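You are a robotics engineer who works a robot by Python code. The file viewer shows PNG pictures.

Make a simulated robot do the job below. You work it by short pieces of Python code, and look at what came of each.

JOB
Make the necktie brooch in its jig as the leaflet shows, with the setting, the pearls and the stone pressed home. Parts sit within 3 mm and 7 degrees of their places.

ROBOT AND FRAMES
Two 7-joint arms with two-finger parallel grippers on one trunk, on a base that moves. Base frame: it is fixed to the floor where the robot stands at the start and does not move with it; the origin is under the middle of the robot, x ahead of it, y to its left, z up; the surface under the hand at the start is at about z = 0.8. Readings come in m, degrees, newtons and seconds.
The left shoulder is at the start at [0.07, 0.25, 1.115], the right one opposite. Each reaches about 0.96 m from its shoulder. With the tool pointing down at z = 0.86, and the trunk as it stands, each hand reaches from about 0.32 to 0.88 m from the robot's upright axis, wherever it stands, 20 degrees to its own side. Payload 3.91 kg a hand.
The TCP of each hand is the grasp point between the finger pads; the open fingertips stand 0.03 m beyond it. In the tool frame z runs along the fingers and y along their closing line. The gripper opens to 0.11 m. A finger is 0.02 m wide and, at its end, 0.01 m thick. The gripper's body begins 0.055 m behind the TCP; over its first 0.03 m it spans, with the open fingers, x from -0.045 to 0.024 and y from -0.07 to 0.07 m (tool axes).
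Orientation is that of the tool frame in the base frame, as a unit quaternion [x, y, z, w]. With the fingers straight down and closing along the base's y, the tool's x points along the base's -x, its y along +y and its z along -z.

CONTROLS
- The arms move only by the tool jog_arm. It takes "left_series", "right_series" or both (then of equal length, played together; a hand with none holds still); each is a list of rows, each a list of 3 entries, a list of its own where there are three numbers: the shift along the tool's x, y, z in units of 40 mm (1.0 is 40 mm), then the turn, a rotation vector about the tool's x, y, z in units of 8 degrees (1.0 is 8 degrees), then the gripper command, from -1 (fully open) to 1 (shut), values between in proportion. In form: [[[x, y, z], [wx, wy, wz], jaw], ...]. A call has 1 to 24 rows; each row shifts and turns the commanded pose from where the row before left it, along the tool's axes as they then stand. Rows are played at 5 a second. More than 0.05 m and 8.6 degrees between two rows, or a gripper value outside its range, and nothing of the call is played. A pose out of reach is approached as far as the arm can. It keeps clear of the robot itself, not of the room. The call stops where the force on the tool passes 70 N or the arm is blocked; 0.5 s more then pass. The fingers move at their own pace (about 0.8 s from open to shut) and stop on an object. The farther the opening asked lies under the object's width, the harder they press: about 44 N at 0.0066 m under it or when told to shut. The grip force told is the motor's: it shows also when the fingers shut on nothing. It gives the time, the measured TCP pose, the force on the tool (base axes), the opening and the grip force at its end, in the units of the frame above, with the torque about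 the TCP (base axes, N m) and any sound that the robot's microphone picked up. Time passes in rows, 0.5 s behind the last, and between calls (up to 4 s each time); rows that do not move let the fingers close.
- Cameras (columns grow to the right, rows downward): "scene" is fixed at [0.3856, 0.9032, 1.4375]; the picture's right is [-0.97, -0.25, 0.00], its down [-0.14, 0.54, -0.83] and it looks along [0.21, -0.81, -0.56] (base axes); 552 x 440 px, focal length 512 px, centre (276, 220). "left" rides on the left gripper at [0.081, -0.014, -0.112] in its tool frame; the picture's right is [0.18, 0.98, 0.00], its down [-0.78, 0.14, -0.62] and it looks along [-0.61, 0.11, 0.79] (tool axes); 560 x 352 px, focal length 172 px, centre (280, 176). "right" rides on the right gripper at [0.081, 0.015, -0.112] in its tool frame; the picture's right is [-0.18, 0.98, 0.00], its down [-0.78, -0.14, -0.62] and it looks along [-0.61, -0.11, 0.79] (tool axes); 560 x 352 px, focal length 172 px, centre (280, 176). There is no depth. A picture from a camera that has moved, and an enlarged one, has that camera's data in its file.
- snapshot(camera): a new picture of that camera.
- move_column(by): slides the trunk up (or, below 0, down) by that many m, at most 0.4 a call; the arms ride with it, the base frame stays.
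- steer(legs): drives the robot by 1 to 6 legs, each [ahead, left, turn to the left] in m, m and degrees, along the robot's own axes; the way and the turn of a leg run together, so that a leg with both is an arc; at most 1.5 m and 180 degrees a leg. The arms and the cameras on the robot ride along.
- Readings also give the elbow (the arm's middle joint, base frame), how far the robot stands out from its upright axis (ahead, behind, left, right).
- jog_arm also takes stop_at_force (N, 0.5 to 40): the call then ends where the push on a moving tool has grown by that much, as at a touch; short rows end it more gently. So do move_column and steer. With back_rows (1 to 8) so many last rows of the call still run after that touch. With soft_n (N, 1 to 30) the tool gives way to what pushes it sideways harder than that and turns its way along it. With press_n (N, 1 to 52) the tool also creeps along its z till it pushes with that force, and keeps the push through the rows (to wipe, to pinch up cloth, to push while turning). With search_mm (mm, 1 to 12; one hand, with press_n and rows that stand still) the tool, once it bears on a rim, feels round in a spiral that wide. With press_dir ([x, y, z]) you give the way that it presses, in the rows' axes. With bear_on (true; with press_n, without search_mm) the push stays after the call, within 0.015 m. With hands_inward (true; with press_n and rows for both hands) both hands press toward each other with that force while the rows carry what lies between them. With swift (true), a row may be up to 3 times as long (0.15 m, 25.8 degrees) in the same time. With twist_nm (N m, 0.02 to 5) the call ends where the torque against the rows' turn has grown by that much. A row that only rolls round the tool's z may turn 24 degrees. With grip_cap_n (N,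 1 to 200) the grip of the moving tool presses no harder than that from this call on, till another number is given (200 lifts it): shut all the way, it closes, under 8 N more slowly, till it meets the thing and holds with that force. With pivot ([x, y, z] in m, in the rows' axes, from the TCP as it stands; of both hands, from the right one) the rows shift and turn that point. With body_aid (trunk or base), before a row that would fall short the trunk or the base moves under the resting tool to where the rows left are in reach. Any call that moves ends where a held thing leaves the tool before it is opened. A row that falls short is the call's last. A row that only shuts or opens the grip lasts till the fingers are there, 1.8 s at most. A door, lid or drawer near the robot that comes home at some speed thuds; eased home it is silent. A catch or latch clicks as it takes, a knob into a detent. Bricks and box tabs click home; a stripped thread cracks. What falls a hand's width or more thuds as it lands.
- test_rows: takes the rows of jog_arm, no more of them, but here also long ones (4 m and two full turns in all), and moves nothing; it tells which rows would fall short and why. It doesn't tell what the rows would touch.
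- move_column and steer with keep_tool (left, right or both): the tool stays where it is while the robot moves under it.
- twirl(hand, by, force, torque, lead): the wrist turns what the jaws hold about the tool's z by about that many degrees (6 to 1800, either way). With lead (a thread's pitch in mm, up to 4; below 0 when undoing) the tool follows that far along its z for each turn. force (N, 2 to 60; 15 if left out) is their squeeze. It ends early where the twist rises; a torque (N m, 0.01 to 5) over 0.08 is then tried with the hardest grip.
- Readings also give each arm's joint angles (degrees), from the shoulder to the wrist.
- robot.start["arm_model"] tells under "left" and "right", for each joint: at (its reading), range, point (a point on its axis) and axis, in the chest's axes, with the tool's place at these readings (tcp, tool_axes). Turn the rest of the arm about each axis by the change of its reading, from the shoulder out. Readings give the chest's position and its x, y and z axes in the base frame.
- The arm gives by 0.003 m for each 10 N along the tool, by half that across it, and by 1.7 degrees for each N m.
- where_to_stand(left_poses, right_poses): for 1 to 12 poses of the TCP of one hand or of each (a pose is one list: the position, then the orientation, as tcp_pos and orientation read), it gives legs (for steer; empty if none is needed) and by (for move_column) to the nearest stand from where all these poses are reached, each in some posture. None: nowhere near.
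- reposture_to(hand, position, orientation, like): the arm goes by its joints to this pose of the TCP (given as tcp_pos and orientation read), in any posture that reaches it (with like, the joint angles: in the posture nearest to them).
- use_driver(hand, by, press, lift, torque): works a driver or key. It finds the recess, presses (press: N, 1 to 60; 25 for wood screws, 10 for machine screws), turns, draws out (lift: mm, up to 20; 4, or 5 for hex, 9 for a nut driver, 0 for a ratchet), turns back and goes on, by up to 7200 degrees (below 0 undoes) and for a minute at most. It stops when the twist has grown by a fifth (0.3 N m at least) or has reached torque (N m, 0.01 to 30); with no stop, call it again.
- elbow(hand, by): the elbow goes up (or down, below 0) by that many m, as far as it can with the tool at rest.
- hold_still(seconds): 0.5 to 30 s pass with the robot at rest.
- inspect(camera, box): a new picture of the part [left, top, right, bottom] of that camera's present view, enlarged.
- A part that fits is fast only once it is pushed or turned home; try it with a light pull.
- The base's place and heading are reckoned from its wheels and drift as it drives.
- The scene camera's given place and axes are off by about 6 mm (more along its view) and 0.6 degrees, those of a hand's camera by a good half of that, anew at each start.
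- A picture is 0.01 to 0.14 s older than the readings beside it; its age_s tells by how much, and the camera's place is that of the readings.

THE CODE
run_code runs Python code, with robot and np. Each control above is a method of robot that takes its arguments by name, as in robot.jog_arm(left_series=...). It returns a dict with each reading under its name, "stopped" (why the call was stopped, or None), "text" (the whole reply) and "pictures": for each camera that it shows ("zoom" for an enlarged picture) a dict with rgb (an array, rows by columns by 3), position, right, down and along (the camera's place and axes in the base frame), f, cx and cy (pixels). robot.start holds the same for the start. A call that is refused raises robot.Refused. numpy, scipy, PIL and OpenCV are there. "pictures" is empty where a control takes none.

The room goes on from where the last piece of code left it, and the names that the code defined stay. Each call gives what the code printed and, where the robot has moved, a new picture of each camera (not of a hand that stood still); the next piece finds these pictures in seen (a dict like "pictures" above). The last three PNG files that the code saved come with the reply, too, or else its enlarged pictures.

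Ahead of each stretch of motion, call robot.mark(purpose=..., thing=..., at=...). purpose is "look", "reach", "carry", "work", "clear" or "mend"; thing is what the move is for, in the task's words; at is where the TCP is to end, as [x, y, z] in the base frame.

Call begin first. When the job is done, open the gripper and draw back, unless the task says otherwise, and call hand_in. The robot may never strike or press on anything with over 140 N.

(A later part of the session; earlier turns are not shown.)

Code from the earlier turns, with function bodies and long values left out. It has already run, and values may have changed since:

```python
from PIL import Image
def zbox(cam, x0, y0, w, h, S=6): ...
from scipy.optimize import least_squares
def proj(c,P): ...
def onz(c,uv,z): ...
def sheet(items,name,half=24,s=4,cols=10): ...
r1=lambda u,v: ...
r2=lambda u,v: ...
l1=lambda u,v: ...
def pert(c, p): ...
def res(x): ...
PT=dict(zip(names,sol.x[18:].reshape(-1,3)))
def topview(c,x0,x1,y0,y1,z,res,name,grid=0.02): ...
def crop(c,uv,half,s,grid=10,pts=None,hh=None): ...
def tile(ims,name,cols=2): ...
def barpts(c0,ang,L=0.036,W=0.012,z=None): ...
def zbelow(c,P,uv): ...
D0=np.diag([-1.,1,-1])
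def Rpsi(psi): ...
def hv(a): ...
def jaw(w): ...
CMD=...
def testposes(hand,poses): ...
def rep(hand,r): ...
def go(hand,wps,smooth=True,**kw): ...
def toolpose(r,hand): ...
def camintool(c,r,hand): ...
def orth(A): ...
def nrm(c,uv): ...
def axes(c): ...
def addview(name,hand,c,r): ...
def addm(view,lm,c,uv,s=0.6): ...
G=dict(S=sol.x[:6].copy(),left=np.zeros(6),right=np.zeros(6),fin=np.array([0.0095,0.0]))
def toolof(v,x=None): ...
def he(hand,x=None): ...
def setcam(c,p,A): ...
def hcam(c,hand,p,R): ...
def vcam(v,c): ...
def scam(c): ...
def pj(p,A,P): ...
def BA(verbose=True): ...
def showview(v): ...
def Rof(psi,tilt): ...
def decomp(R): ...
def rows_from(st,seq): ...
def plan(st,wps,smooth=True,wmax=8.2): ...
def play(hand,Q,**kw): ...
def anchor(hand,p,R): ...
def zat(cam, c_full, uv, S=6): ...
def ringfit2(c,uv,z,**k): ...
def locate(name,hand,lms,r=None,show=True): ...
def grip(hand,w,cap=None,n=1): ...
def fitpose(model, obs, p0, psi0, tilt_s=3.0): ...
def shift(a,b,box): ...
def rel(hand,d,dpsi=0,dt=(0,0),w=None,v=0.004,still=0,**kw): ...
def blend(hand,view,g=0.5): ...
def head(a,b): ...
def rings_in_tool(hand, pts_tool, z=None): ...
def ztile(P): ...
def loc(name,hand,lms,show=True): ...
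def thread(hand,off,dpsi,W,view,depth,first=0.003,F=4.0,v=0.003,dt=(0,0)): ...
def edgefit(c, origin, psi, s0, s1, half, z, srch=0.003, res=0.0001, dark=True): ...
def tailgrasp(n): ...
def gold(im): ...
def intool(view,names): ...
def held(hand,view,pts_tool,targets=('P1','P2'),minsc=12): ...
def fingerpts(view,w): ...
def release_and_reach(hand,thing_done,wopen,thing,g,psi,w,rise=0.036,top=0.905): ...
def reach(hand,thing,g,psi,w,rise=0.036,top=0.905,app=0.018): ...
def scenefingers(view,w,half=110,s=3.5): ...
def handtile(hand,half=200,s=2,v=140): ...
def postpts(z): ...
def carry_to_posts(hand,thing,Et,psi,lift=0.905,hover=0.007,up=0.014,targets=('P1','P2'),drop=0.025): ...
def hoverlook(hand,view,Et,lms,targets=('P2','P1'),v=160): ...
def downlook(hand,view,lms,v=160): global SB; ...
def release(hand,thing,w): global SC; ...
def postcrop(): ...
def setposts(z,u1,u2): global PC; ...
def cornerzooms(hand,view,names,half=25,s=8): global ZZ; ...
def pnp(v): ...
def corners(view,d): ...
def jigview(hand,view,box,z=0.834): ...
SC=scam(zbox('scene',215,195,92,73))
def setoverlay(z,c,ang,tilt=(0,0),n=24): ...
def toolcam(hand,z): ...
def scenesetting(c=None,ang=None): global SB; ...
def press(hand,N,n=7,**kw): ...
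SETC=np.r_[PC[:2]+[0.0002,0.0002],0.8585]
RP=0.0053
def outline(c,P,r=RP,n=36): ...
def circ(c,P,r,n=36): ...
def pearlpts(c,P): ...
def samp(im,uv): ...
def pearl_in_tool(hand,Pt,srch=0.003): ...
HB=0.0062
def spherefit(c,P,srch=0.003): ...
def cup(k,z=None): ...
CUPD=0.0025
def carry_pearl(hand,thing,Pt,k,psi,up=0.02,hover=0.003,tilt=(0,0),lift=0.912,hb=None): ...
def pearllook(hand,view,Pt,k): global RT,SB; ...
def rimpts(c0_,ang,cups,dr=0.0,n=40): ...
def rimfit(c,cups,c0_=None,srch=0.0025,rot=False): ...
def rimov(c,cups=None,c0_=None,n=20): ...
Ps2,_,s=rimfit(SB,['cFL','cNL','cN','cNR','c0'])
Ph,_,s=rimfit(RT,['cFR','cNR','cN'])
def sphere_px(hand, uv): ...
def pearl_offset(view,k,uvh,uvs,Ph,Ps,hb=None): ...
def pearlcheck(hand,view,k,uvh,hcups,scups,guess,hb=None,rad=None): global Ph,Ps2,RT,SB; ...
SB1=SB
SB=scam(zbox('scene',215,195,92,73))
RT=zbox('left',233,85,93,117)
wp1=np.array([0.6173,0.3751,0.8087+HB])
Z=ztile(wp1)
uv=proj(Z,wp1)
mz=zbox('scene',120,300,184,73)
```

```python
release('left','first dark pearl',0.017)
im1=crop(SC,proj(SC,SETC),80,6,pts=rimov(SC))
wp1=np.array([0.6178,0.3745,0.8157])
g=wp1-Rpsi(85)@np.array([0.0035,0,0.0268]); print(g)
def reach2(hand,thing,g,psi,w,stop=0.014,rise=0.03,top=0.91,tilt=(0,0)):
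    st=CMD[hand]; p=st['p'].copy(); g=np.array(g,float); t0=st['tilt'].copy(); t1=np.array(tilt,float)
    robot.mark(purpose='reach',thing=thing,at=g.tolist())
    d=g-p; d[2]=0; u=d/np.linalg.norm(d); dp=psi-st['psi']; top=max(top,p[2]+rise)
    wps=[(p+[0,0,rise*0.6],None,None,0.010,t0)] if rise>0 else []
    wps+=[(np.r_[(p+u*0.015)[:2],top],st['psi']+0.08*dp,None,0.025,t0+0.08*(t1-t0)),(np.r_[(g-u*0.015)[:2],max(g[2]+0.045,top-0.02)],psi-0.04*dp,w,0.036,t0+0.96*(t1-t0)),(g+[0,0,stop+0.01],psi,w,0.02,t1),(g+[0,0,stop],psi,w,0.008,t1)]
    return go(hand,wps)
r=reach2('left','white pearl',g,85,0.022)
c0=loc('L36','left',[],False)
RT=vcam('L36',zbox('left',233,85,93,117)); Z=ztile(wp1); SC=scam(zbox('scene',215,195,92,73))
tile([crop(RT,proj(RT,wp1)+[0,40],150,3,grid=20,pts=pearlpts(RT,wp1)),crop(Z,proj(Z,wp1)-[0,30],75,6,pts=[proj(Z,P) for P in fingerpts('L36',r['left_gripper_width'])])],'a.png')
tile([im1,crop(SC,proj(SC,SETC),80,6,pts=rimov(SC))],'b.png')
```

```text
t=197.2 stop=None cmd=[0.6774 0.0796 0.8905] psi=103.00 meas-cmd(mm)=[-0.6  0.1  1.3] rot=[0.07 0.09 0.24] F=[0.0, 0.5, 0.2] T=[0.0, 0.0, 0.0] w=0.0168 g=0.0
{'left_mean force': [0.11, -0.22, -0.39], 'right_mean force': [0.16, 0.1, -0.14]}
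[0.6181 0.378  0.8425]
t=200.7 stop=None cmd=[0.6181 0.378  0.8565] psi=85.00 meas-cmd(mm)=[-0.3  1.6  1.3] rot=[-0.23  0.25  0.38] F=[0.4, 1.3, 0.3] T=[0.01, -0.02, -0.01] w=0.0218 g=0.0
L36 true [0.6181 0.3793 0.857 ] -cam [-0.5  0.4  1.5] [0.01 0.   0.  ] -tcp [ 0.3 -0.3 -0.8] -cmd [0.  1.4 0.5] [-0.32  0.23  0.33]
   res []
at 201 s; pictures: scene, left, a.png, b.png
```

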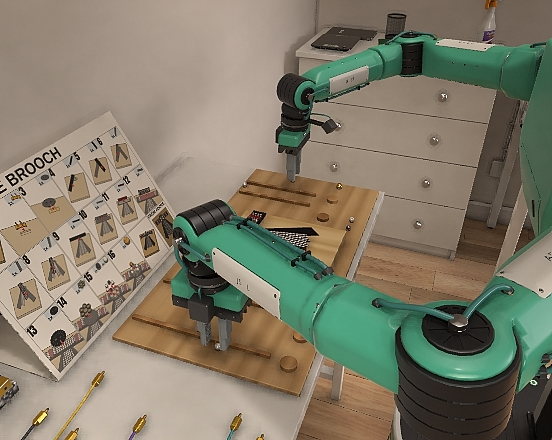

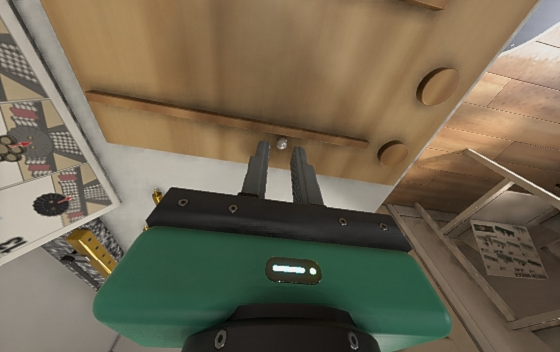

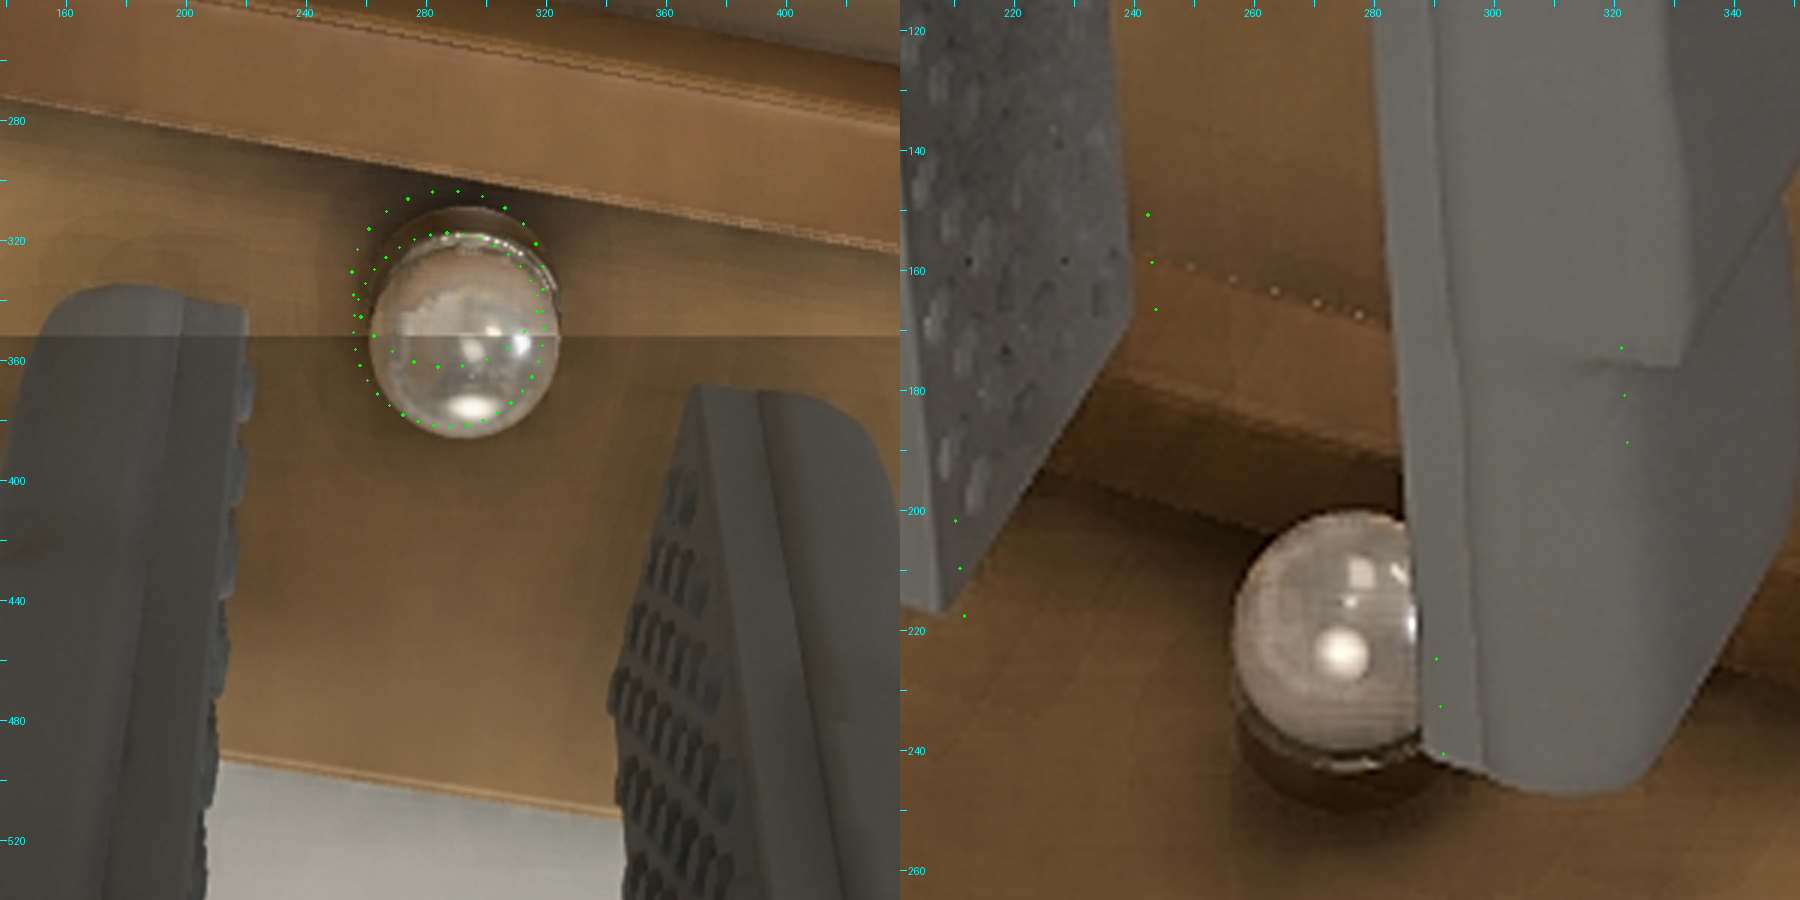

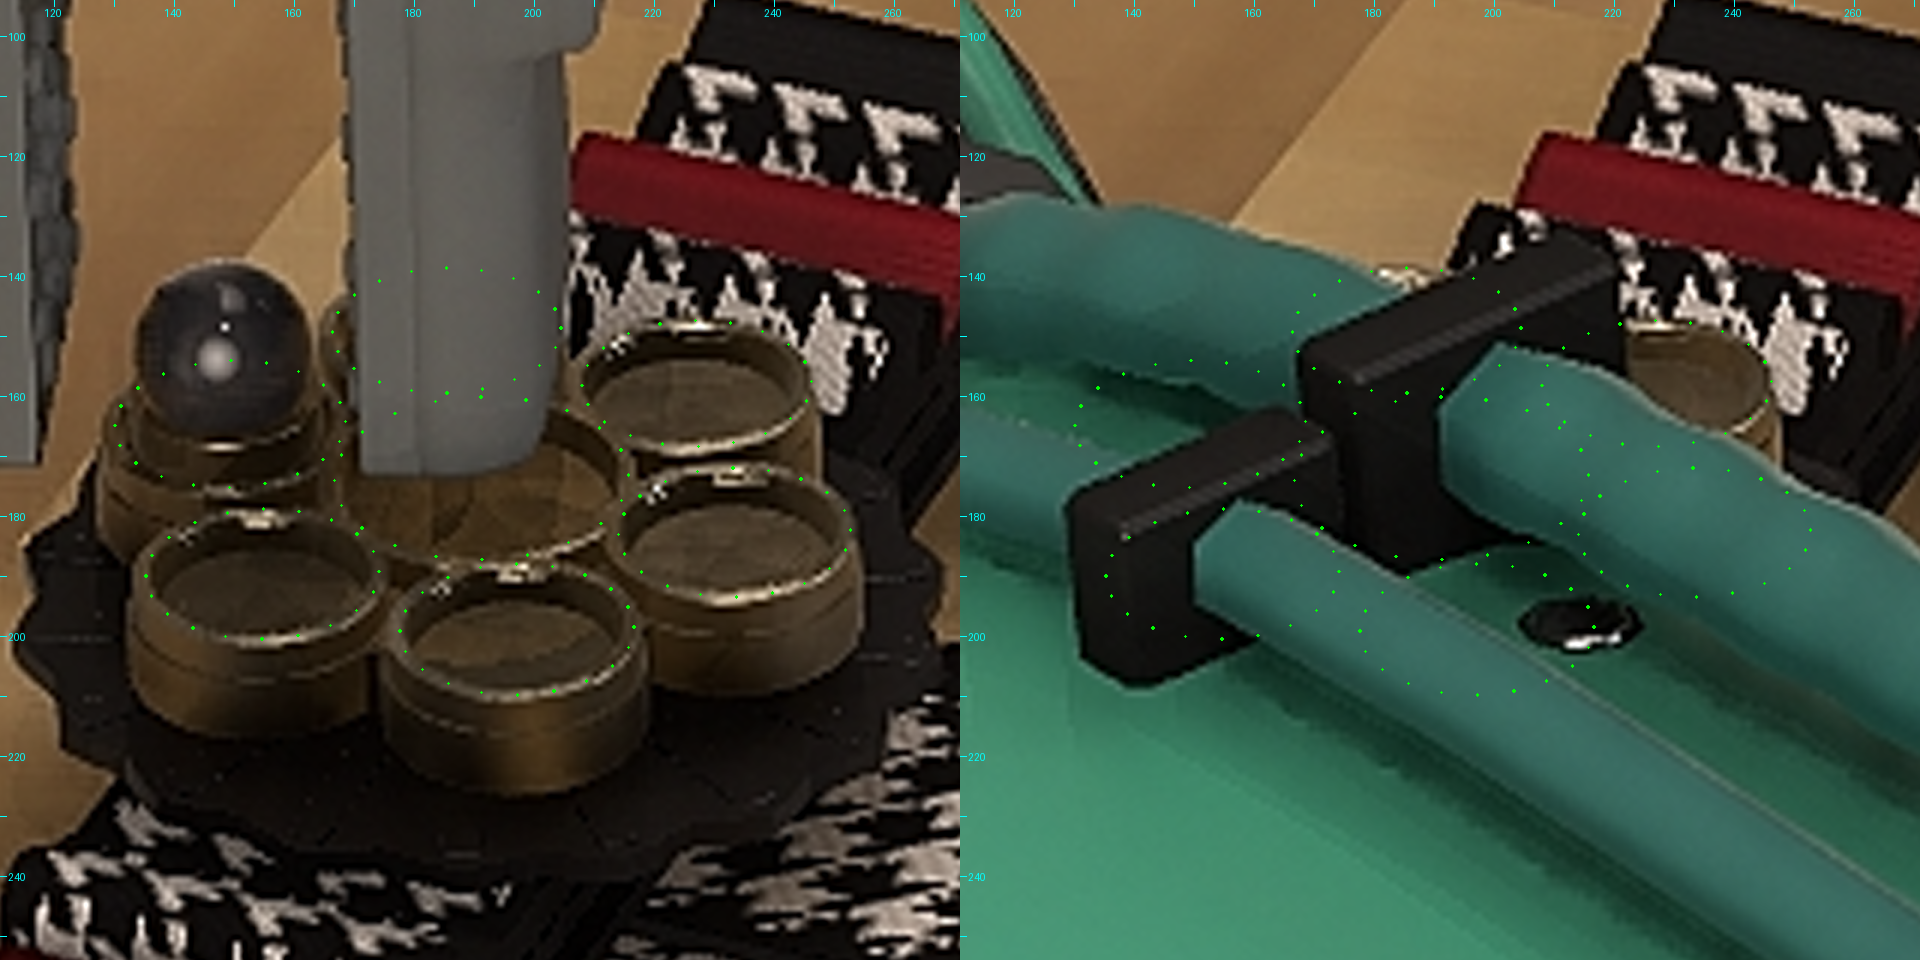

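```python
print(G['fin'])
def rel_to_tool(view,RT,uvh,Z,uvs,fing,w):
    """pearl in tool: hand ray in tool frame + scene ray, tool pose fixed in scene by fingertip corners"""
    p,R=toolof(view); fin=G['fin']
    def f(x):
        r=[]
        for (sx,sy,u) in fing: r+=list(proj(Z,p+x[:3]+R@np.array([sx*fin[0],sy*(w/2+fin[1]),0.03]))-np.array(u))
        W=x[3:]; r+=list(proj(Z,W)-np.array(uvs)); r+=list((proj(RT,W-x[:3])-np.array(uvh))/1.5); r+=list(x[:3]/0.001*0.7)
        return np.array(r)
    s=least_squares(f,np.r_[0,0,0,onz(Z,np.array(uvs,float),0.815)],x_scale=1e-3)
    W=s.x[3:]; Pt=R.T@(W-p-s.x[:3]); print('hand shift',np.round(s.x[:3]*1000,2),'W',W,'in tool',np.round(Pt*1000,2),'res',np.round(s.fun,1)); return W,Pt,s.x[:3]
W,Pt_,dx=rel_to_tool('L36',RT,(292.7,353.7),Z,(276.3,220),[(-1,1,(207.3,217)),(-1,-1,(287.7,240))],0.0218)
p,R=toolof('L36'); print([ (sx,sy,proj(Z,p+R@np.array([sx*G['fin'][0],sy*(0.0109+G['fin'][1]),0.03]))) for sx in(-1,1) for sy in (-1,1)])
```

```text
[0.0097 0.0007]
hand shift [  5.48  -9.75 -11.4 ] W [0.6222 0.365  0.8047] in tool [ 4.42  0.89 40.91] res [ 79.7  22.5 -79.  -23.1  -0.9  -0.1   0.8  -0.2   3.8  -6.8  -8. ]
[(-1, -1, array([211.786 , 217.6399])), (-1, 1, array([291.6315, 240.6831])), (1, -1, array([243.6625, 166.5672])), (1, 1, array([322.2775, 188.7822]))]
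at 201 s; pictures: none, as the robot has not moved
```

```python
W,Pt_,dx=rel_to_tool('L36',RT,(292.7,353.7),Z,(276.3,220),[(-1,-1,(207.3,217)),(-1,1,(287.7,240))],0.0218)
d=R@(Pt_-np.array([0.0035,0,0.0268])); print(d*1000)
```

```text
hand shift [0.95 0.28 0.25] W [0.6177 0.3751 0.8164] in tool [ 4.41  0.83 40.87] res [ 0.7  0.   0.1  0.1 -0.6 -0.   0.6 -0.1  0.7  0.2  0.2]
[ -0.9548  -0.9158 -14.061 ]
at 201 s; pictures: none, as the robot has not moved
```

```python
r=rel('left',[-0.00095,-0.0006,-0.0138],v=0.005,stop_at_force=6)
c0=loc('L37','left',[],False)
RT=vcam('L37',zbox('left',233,85,93,117)); Z=ztile(wp1); wp1=W
tile([crop(RT,proj(RT,wp1),130,3.4,grid=20,pts=pearlpts(RT,wp1)),crop(Z,proj(Z,wp1)-[0,-10],75,6,pts=[proj(Z,P) for P in fingerpts('L37',r['left_gripper_width'])])],'a.png')
```

```text
t=201.7 stop=None cmd=[0.6172 0.3774 0.8427] psi=85.00 meas-cmd(mm)=[-0.6  1.   0.6] rot=[-0.15  0.17  0.38] F=[0.1, -0.5, 0.3] T=[0.02, 0.03, 0.02] w=0.0218 g=0.1
L37 true [0.6168 0.3789 0.843 ] -cam [-0.3 -0.8  0.5] [ 0.01  0.   -0.  ] -tcp [ 0.2  0.5 -0.3] -cmd [-0.3  1.5  0.3] [-0.22  0.15  0.4 ]
   res []
at 202 s; pictures: scene, left, a.png
```

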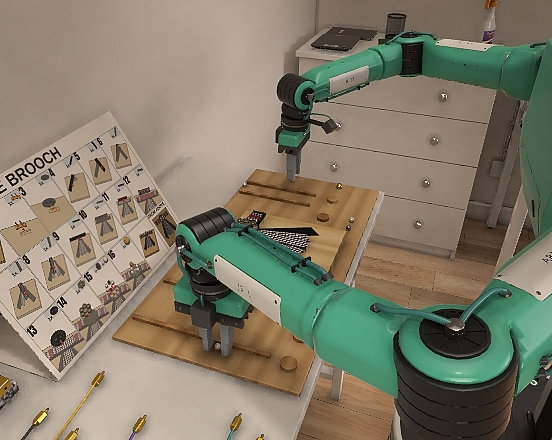

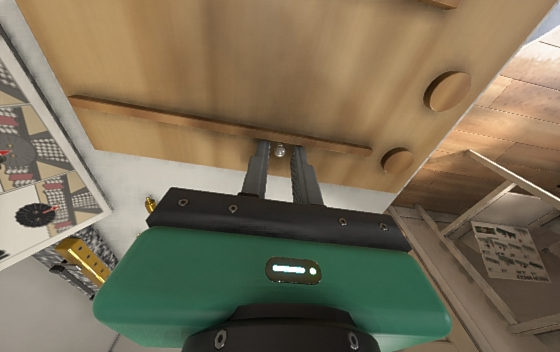

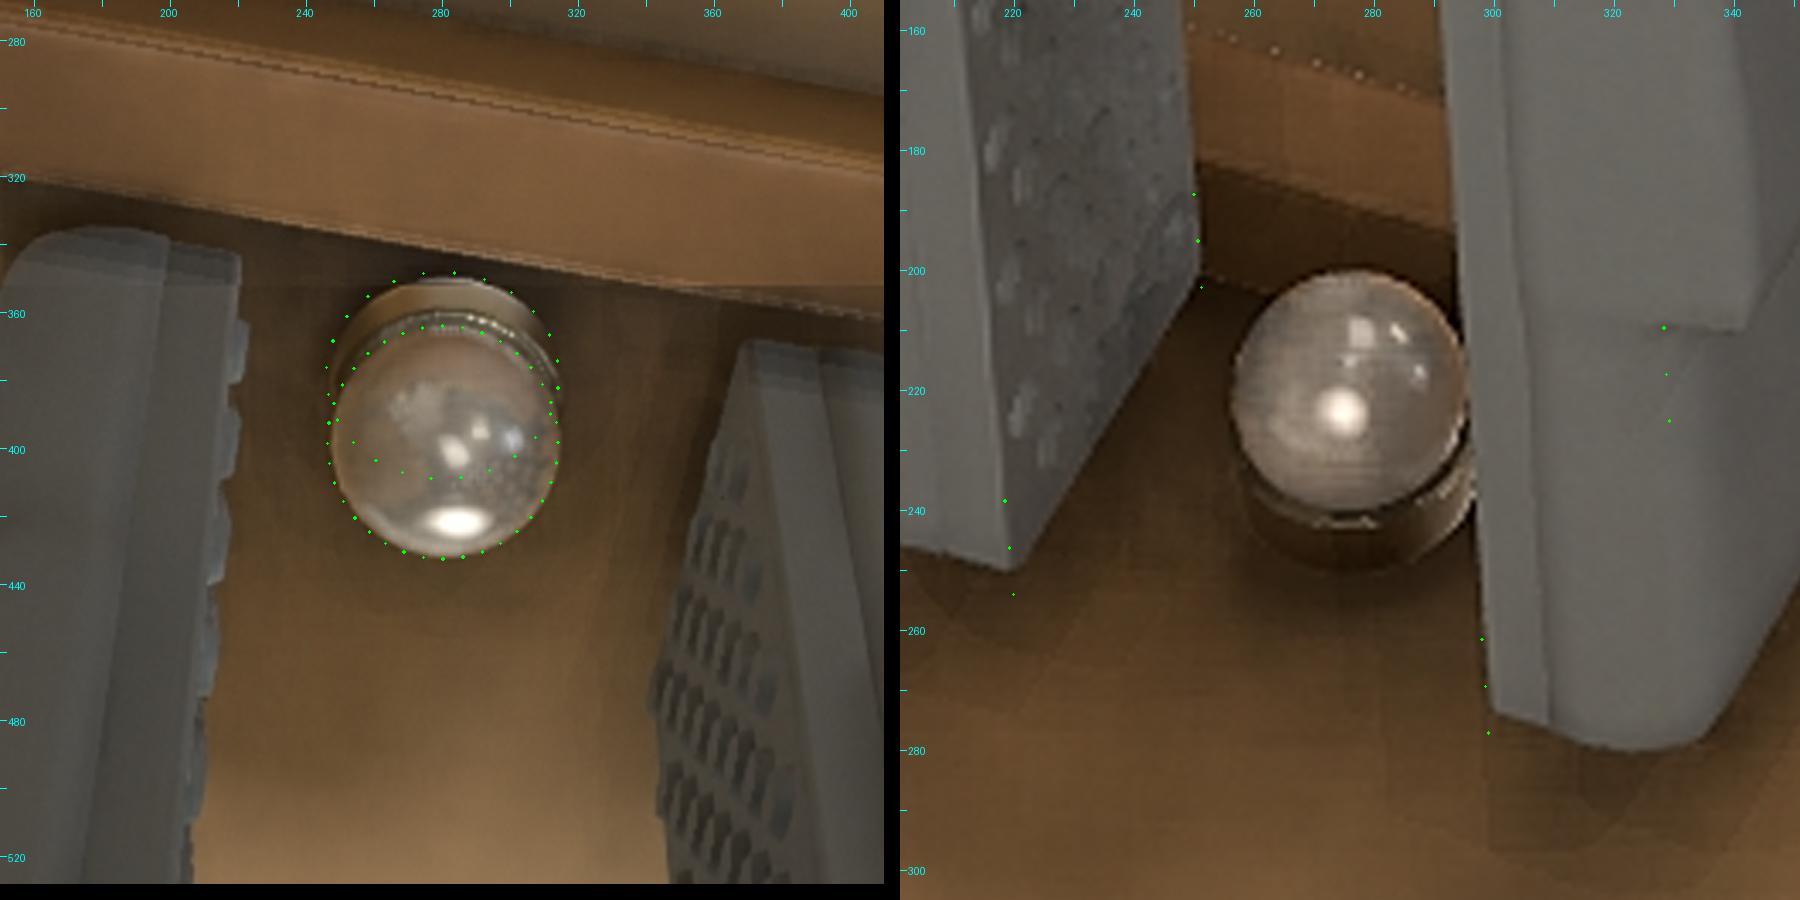

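```python
W,Pt_,dx=rel_to_tool('L37',RT,(281.5,398.3),Z,(276.3,220),[(-1,-1,(219.7,250.2)),(-1,1,(300,273))],0.0218)
if abs(Pt_[1])<0.0013 and 0.0258<Pt_[2]<0.0282:
    r=grip('left',0.0,20)
    zt=toolcam('left',zbox('left',233,115,93,58)); Pt=np.array([Pt_[0],0,Pt_[2]])
    Z=ztile(wp1)
    tile([crop(zt,proj(zt,D0@Pt),80,5,grid=5,pts=pearlpts(zt,D0@Pt)),crop(Z,proj(Z,wp1)-[0,-10],66,6)],'a.png'); print(proj(zt,D0@Pt))
```

```text
hand shift [ 0.13 -0.69  0.75] W [0.6176 0.3749 0.8162] in tool [ 3.15 -0.99 27.54] res [ 0.5 -0.1 -0.6  0.2  0.   0.  -0.   0.   0.1 -0.5  0.5]
t=202.7 stop=None cmd=[0.6172 0.3774 0.8427] psi=85.00 meas-cmd(mm)=[-0.4  1.1  0.4] rot=[-0.24  0.09  0.38] F=[0.0, 1.4, 0.2] T=[0.01, -0.01, -0.01] w=0.0095 g=20.4
{'left_mean force': [0.24, -0.25, -0.05], 'right_mean force': [0.05, -0.07, -0.07]}
[287.6613 219.4088]
at 203 s; pictures: scene, left, a.png
```

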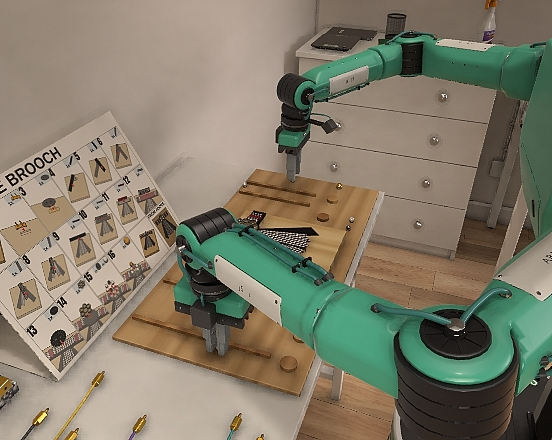

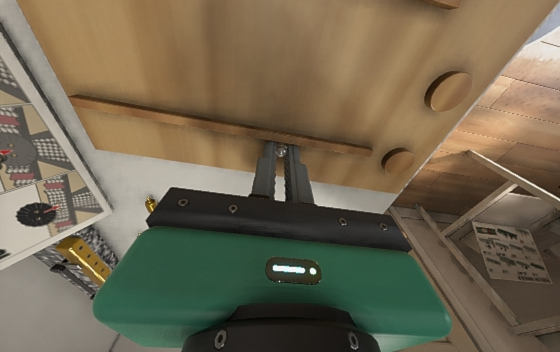

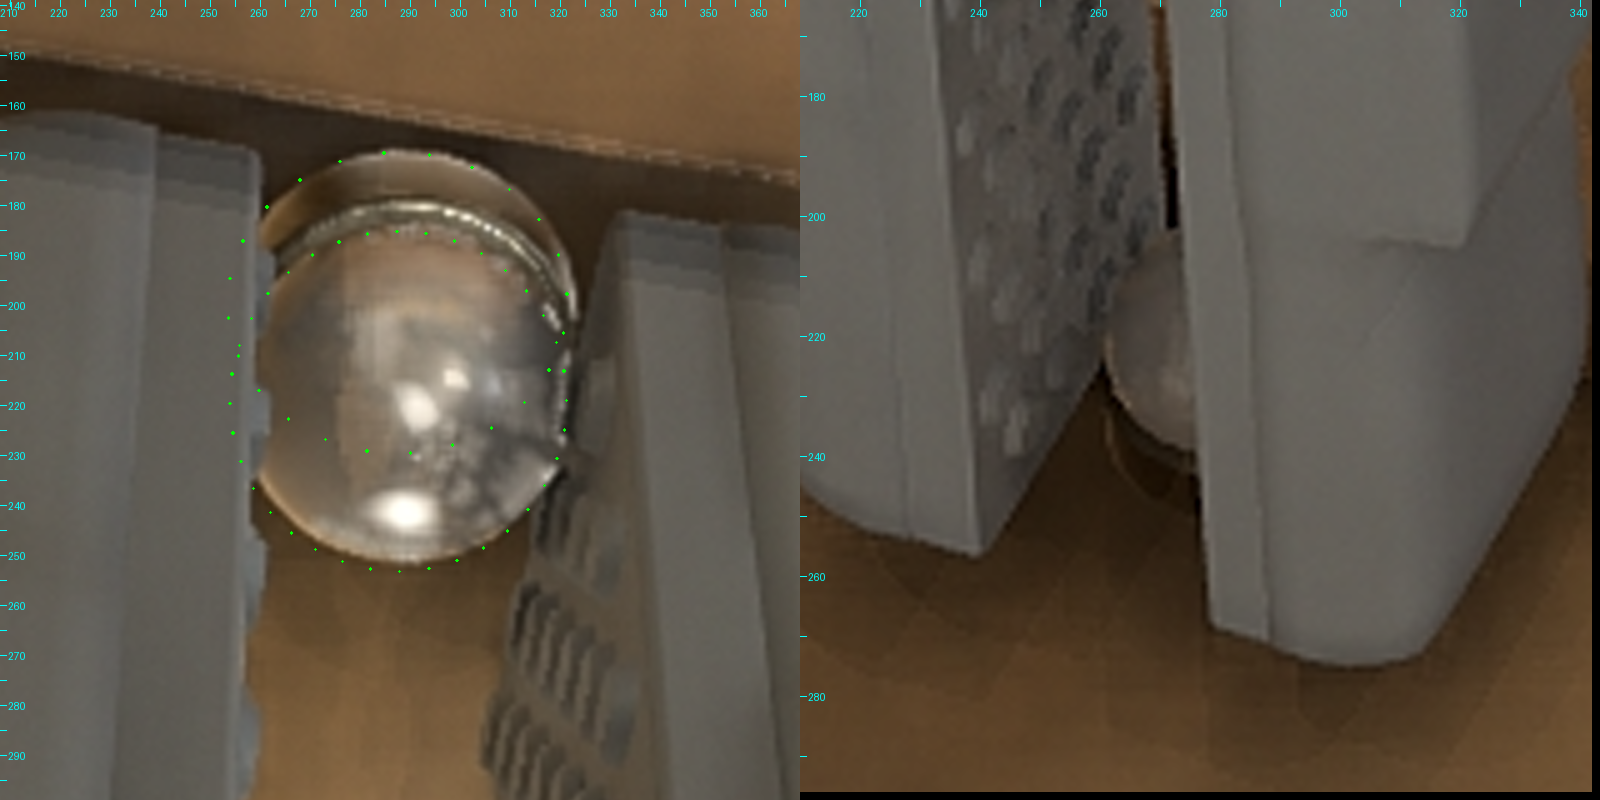

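```python
Pt=np.array([0.00335,0.0001,0.0275]); uvh=(289.2,218.0)
blend('left','L37',0.5)
print(testposes('left',[(cup('cFL')+[0,0,0.035],105)]))
r=carry_pearl('left','white pearl',Pt,'cFL',105,up=0.02,hover=0.004)
pearlcheck('left','L38','cFL',uvh,['cFR','cNR','cN'],['cNR','cN'],Pt)
```

```text
every row is in reach
None
t=206.3 stop=None cmd=[0.6701 0.0973 0.8962] psi=105.00 meas-cmd(mm)=[-1.2 -0.3 -0.8] rot=[ 0.18 -0.14 -0.21] F=[-0.2, 0.3, 0.4] T=[-0.02, -0.01, 0.04] w=0.0095 g=19.8
L38 true [0.6697 0.097  0.8959] -cam [-1.4 -0.1 -0.8] [ 0.01  0.01 -0.  ] -tcp [0.8 0.  0.5] -cmd [-0.4 -0.3 -0.3] [-0.   -0.28 -0.18]
   res []
setting scene [0.24 0.2  0.  ] 1.37 hand [ 0.86 -0.26  0.  ] 2.41
scene guess [156.5612 165.8563] off by readings [-1.15 -0.17  3.7 ]
at 206 s; pictures: scene, left, a.png
```

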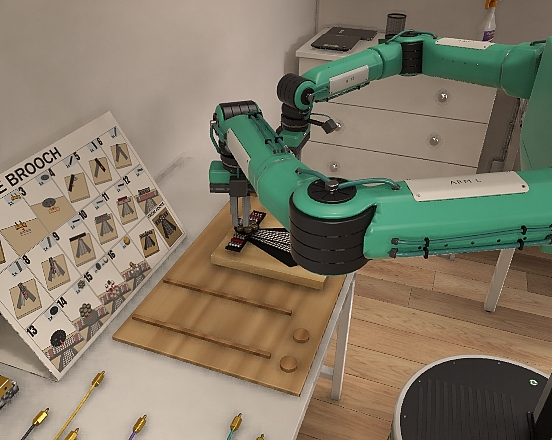

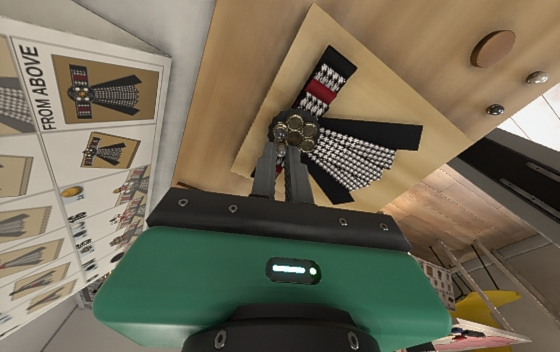

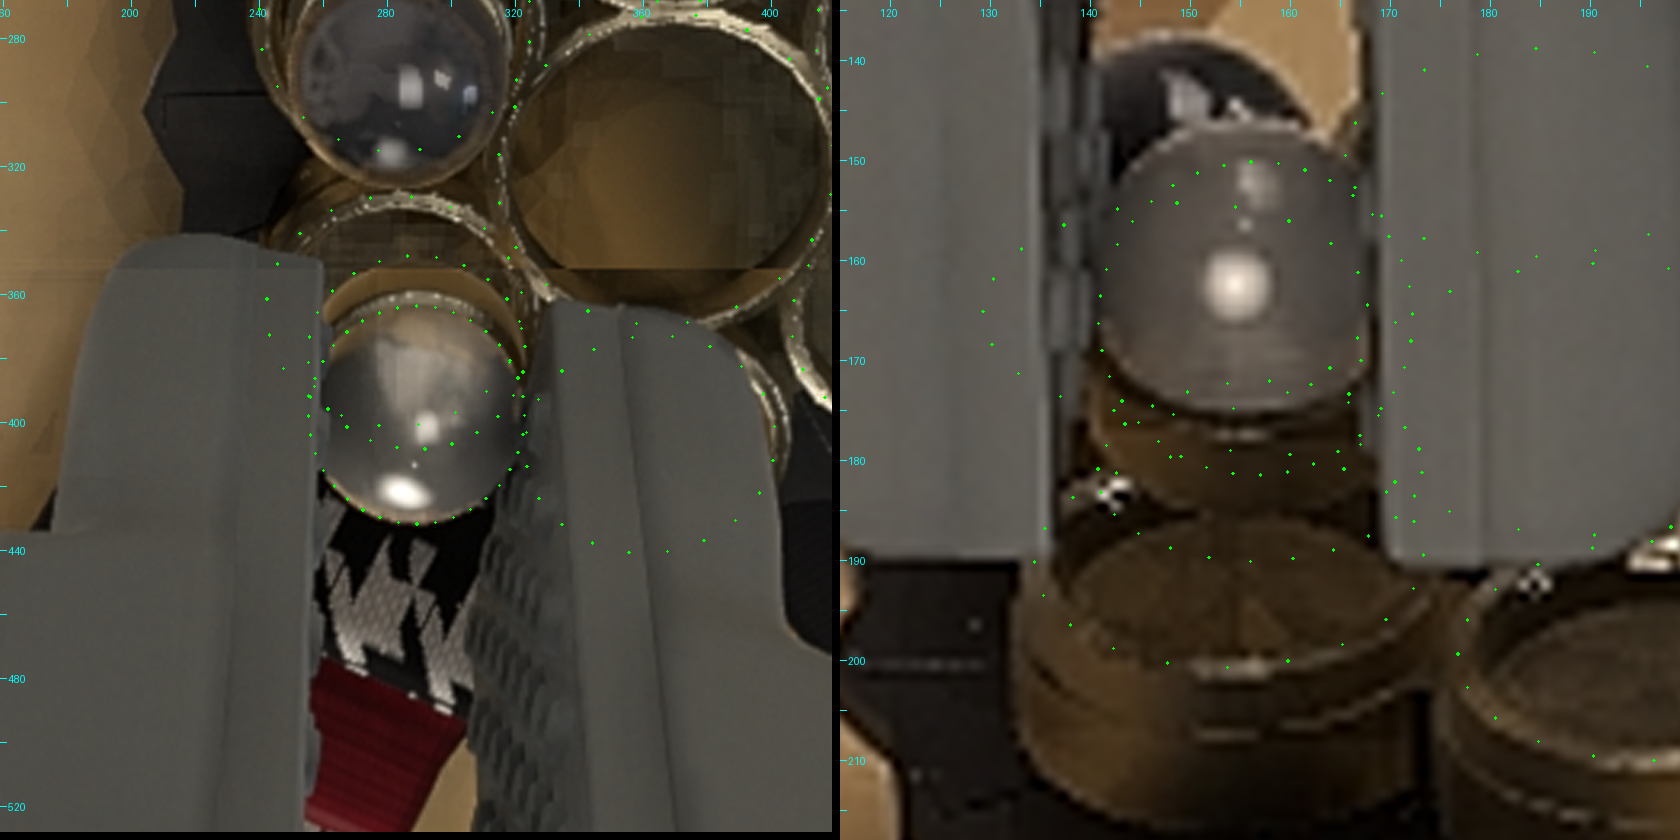

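```python
off,W=pearl_offset('L38','cFL',uvh,(155.0,161.2),Ph,Ps2)
```

```text
pearl-cup mm [-0.62 -0.82  5.1 ] e [array([-1.3, -0.1]), array([ 0.6, -0. ])] tool [ 4.23 -0.16 26.1 ]
at 206 s; pictures: 879_zoom.png
```

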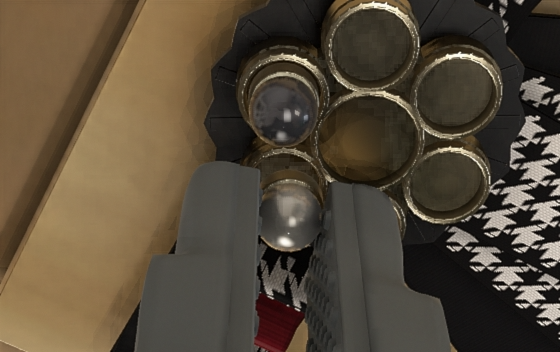

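```python
r=rel('left',[0.0006,0.0008,-0.003],v=0.0015)
pearlcheck('left','L39','cFL',uvh,['cFR','cNR','cN'],['cNR','cN'],Pt)
```

```text
t=207.3 stop=None cmd=[0.6707 0.0981 0.8932] psi=105.00 meas-cmd(mm)=[-0.1 -0.3  0. ] rot=[ 0.11 -0.23 -0.21] F=[0.4, 0.5, 0.3] T=[0.03, 0.0, 0.02] w=0.0095 g=19.6
L39 true [0.6711 0.0983 0.8936] -cam [-0.7 -0.8 -0.6] [0.01 0.   0.01] -tcp [0.5 0.5 0.4] -cmd [0.4 0.1 0.4] [ 0.03 -0.26 -0.28]
   res []
setting scene [ 0.56 -0.04  0.  ] 1.2 hand [0.74 0.38 0.  ] 2.52
scene guess [151.3778 171.3328] off by readings [0.31 0.44 1.38]
at 207 s; pictures: scene, left, a.png
```

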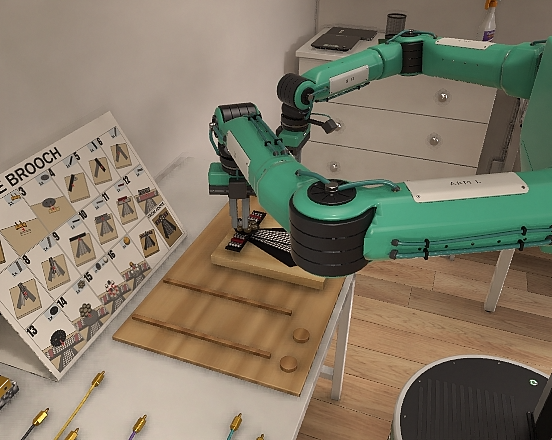

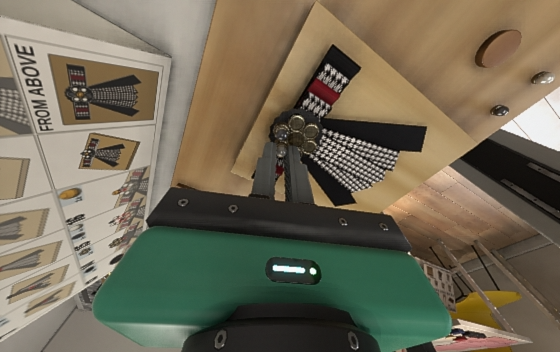

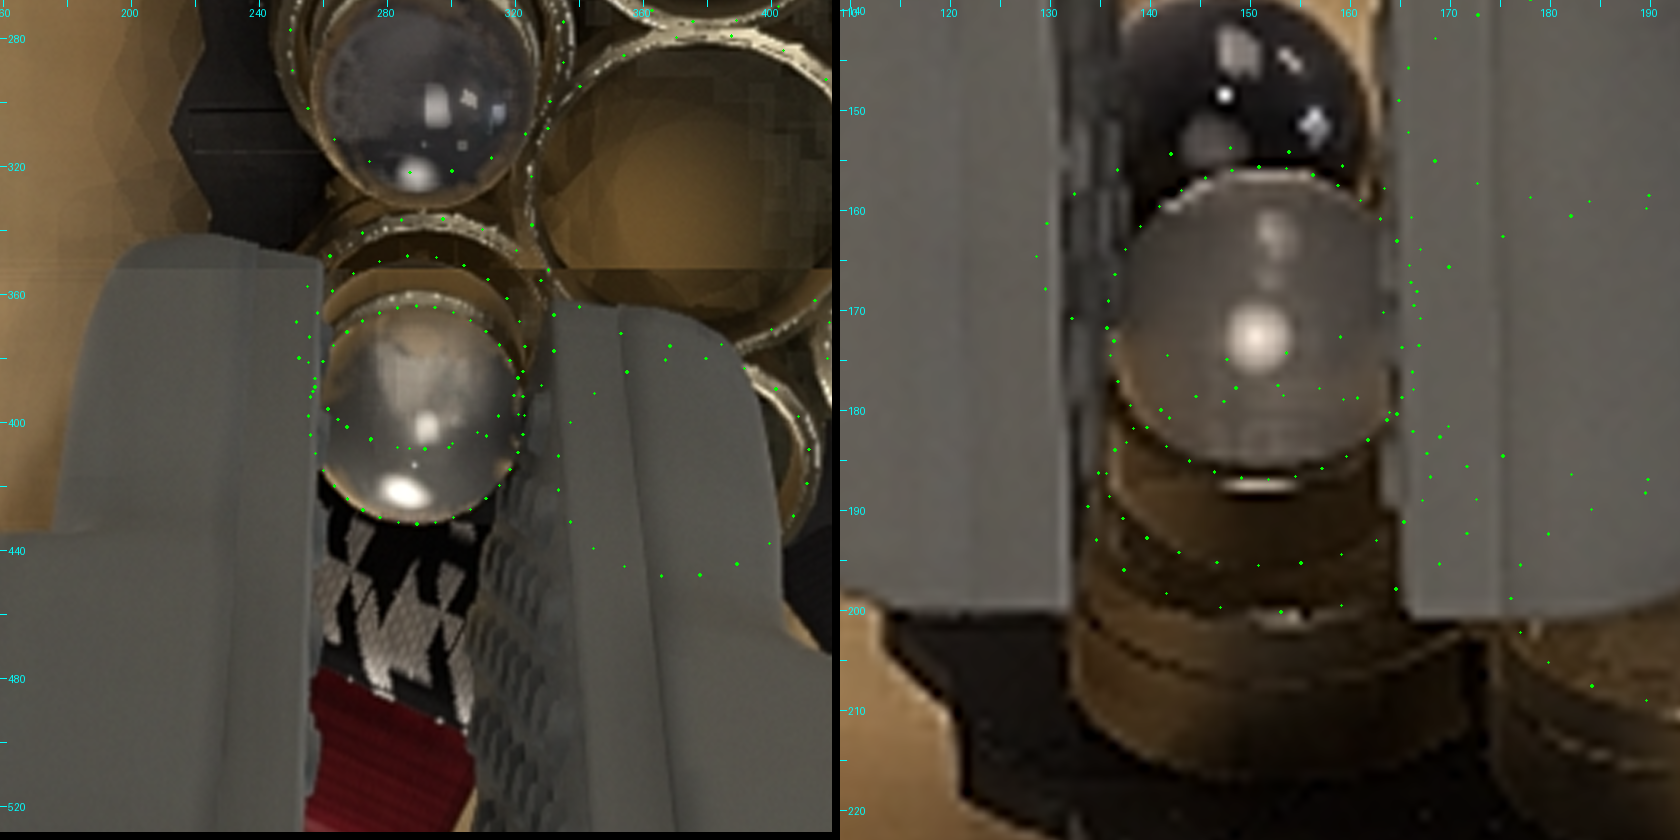

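```python
def seat(hand,thing,d,N=6,pull=0.0022,boxes=((205,145,255,210),),tool_z=None):
    global SB,SB1,RT
    p=CMD[hand]['p']; robot.mark(purpose='work',thing=thing,at=[float(p[0]+d[0]),float(p[1]+d[1]),float(p[2]+d[2]+0.003)])
    r=rel(hand,d,v=0.001,stop_at_force=N)
    c0=robot.snapshot(camera=hand)
    if r['stopped']: CMD[hand]['p'][2]=r[hand+'_tcp_pos'][2]
    SB1=scam(zbox('scene',215,195,92,73)); ims=[crop(SB1,proj(SB1,SETC),80,6,pts=rimov(SB1))]
    if r.get('heard') and 'snap' in r['heard'] and pull:
        r2=rel(hand,[0,0,pull],v=0.001)
        SB=scam(zbox('scene',215,195,92,73)); ims.append(crop(SB,proj(SB,SETC),80,6,pts=rimov(SB)))
        print('setting shift px',[np.round(shift(SB1,SB,b)[0],2) for b in boxes])
    else:
        RT=zbox(hand,233,85,93,117); ims.append(crop(RT,(280,370),160,3,grid=20))
    tile(ims,'a.png'); return r
r=seat('left','white pearl',[-0.0003,-0.0003,-0.007])
```

```text
t=209.4 stop=stopped in row 8 (left hand): the force on the tool changed by as much as was asked; the commanded pose now lies on the row's line, as far along as the tool got cmd=[0.6704 0.0978 0.8862] psi=105.00 meas-cmd(mm)=[-0.4 -0.3  4.5] rot=[ 0.11 -0.23 -0.3 ] F=[-0.3, -1.1, 0.9] T=[-0.03, 0.02, 0.04] w=0.0095 g=19.6
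{'heard': 'snap'}
t=210.4 stop=None cmd=[0.6704 0.0978 0.8929] psi=105.00 meas-cmd(mm)=[ 1.   0.3 -1. ] rot=[ 0.16  0.02 -0.3 ] F=[-0.7, -0.1, -1.1] T=[0.02, 0.07, 0.01] w=0.0095 g=20.0
setting shift px [array([-0.05, -2.23])]
at 210 s; pictures: scene, a.png
```

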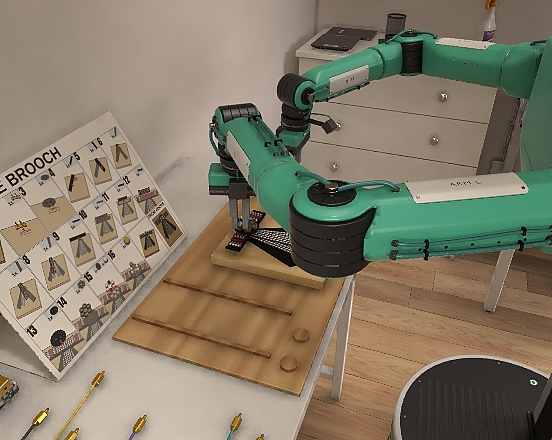

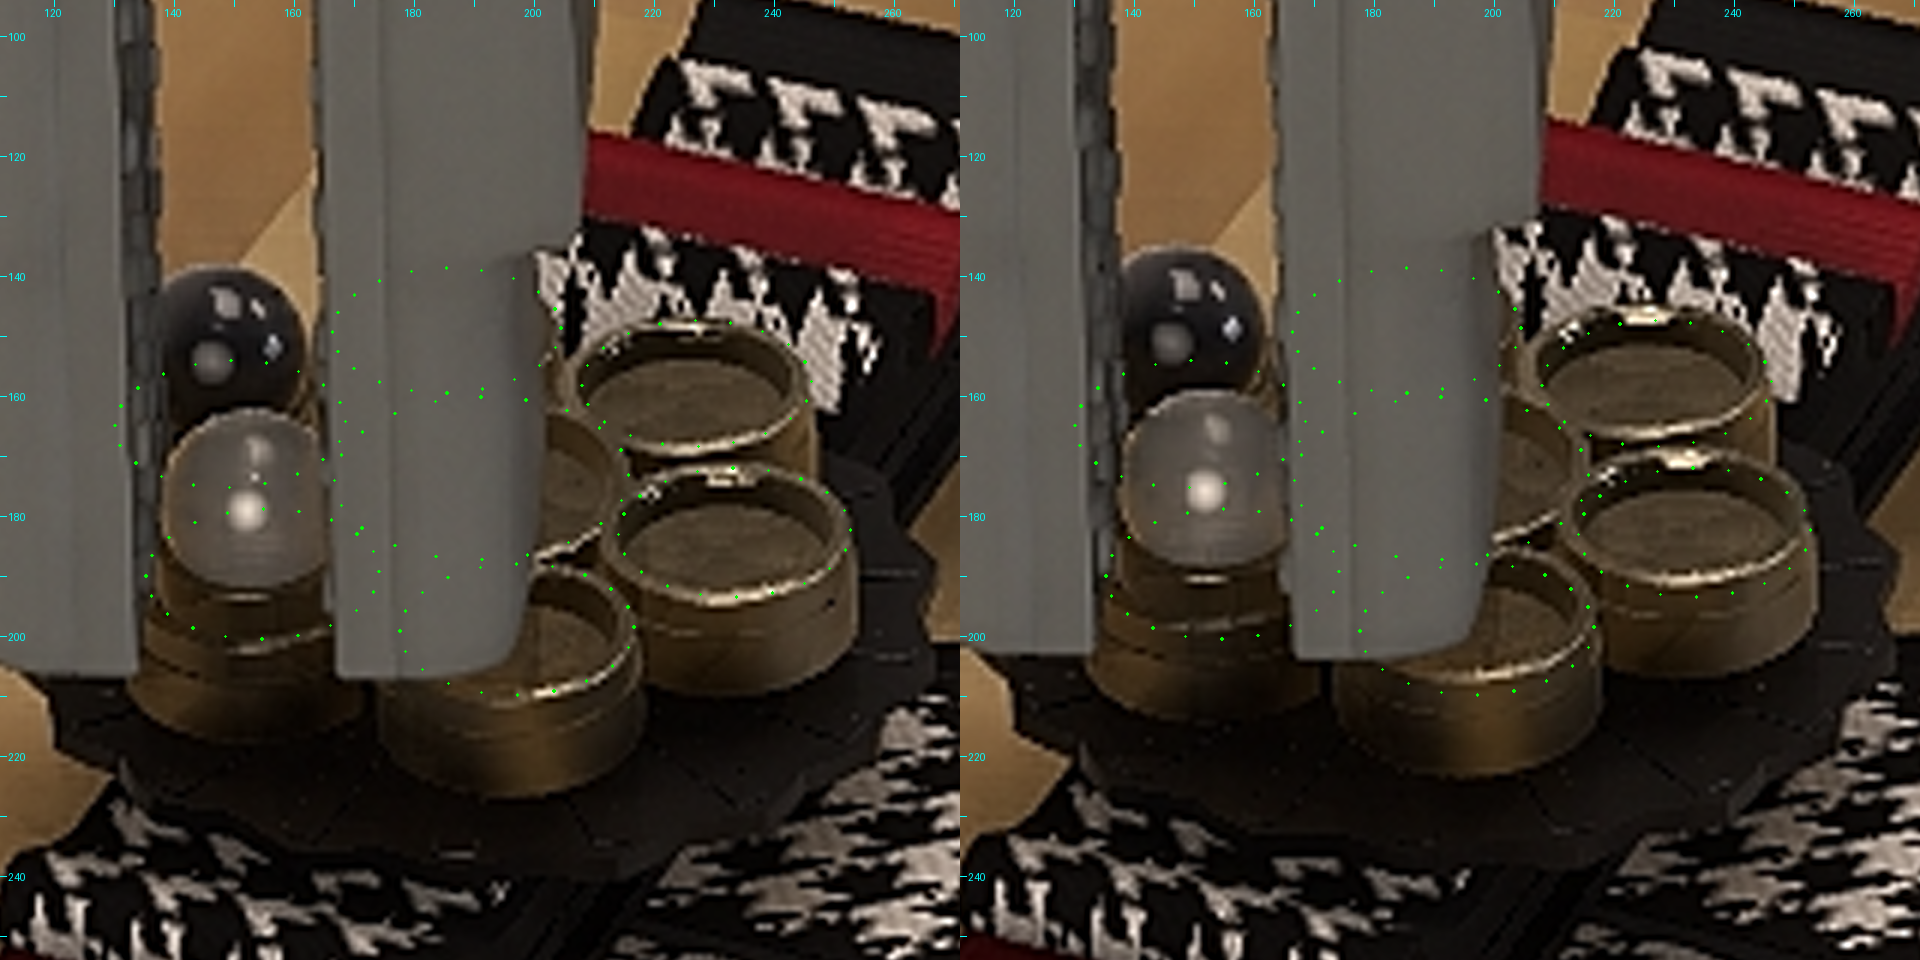

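```python
park=np.array([0.31,0.41,0.93])
print(testposes('left',[(park,60)]))
robot.mark(purpose='clear',thing='white pearl',at=park.tolist())
r=rel('left',[0,0,-0.0016],v=0.002)
r=grip('left',0.017)
p=CMD['left']['p'].copy(); u=(park-p); u[2]=0; u/=np.linalg.norm(u)
r=go('left',[(p+[0,0,0.018],None,None,0.010),(np.r_[(p+u*0.015)[:2],0.928],102,None,0.025),(park,60,0.03,0.04)])
SC=scam(zbox('scene',215,195,92,73))
Ps2,A_,s_=rimfit(SC,['cNR','cN','cNL','c0'],rot=True); print((Ps2-SETC)*1000,A_,s_)
wp3=np.array([0.6326,-0.2076,0.8149])
c0=loc('R16','right',[],False); RT=vcam('R16',zbox('right',233,85,93,117)); Z=ztile(wp3)
tile([crop(SC,proj(SC,SETC),80,6,pts=rimov(SC))],'b.png',1)
tile([crop(RT,proj(RT,wp3)+[0,40],150,3,grid=20,pts=pearlpts(RT,wp3)),crop(Z,proj(Z,wp3)-[0,20],56,8,pts=pearlpts(Z,wp3)+[proj(Z,P) for P in fingerpts('R16',r['right_gripper_width'])])],'a.png')
```

```text
every row is in reach
None
t=210.8 stop=None cmd=[0.6704 0.0978 0.8913] psi=105.00 meas-cmd(mm)=[-0.4 -0.3 -0.3] rot=[ 0.09 -0.07 -0.3 ] F=[-2.0, -0.3, 0.5] T=[-0.03, 0.11, -0.01] w=0.0095 g=20.3
t=211.6 stop=None cmd=[0.6704 0.0978 0.8913] psi=105.00 meas-cmd(mm)=[-0.1 -0.5 -0.4] rot=[ 0.16  0.02 -0.21] F=[0.7, -0.4, 0.0] T=[0.02, -0.01, -0.02] w=0.0168 g=0.1
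{'left_mean force': [-0.42, 0.13, 0.17], 'right_mean force': [0.09, -0.13, -0.06]}
t=216.0 stop=None cmd=[0.31 0.41 0.93] psi=60.00 meas-cmd(mm)=[-0.1 -1.9 -0.1] rot=[-0.16  0.04  0.26] F=[0.9, -1.1, 0.0] T=[0.0, 0.02, -0.04] w=0.0305 g=0.0
[0.1  0.98 0.  ] -4.307003022175519 1.2939820173244105
R16 true [ 0.631  -0.2074  0.8557] -cam [-0.1  0.2 -0.9] [-0.   -0.01 -0.  ] -tcp [ 0.1 -0.1  0.5] -cmd [-1.7  0.1 -1. ] [0.16 0.01 0.09]
   res []
at 216 s; pictures: scene, left, b.png, a.png
```

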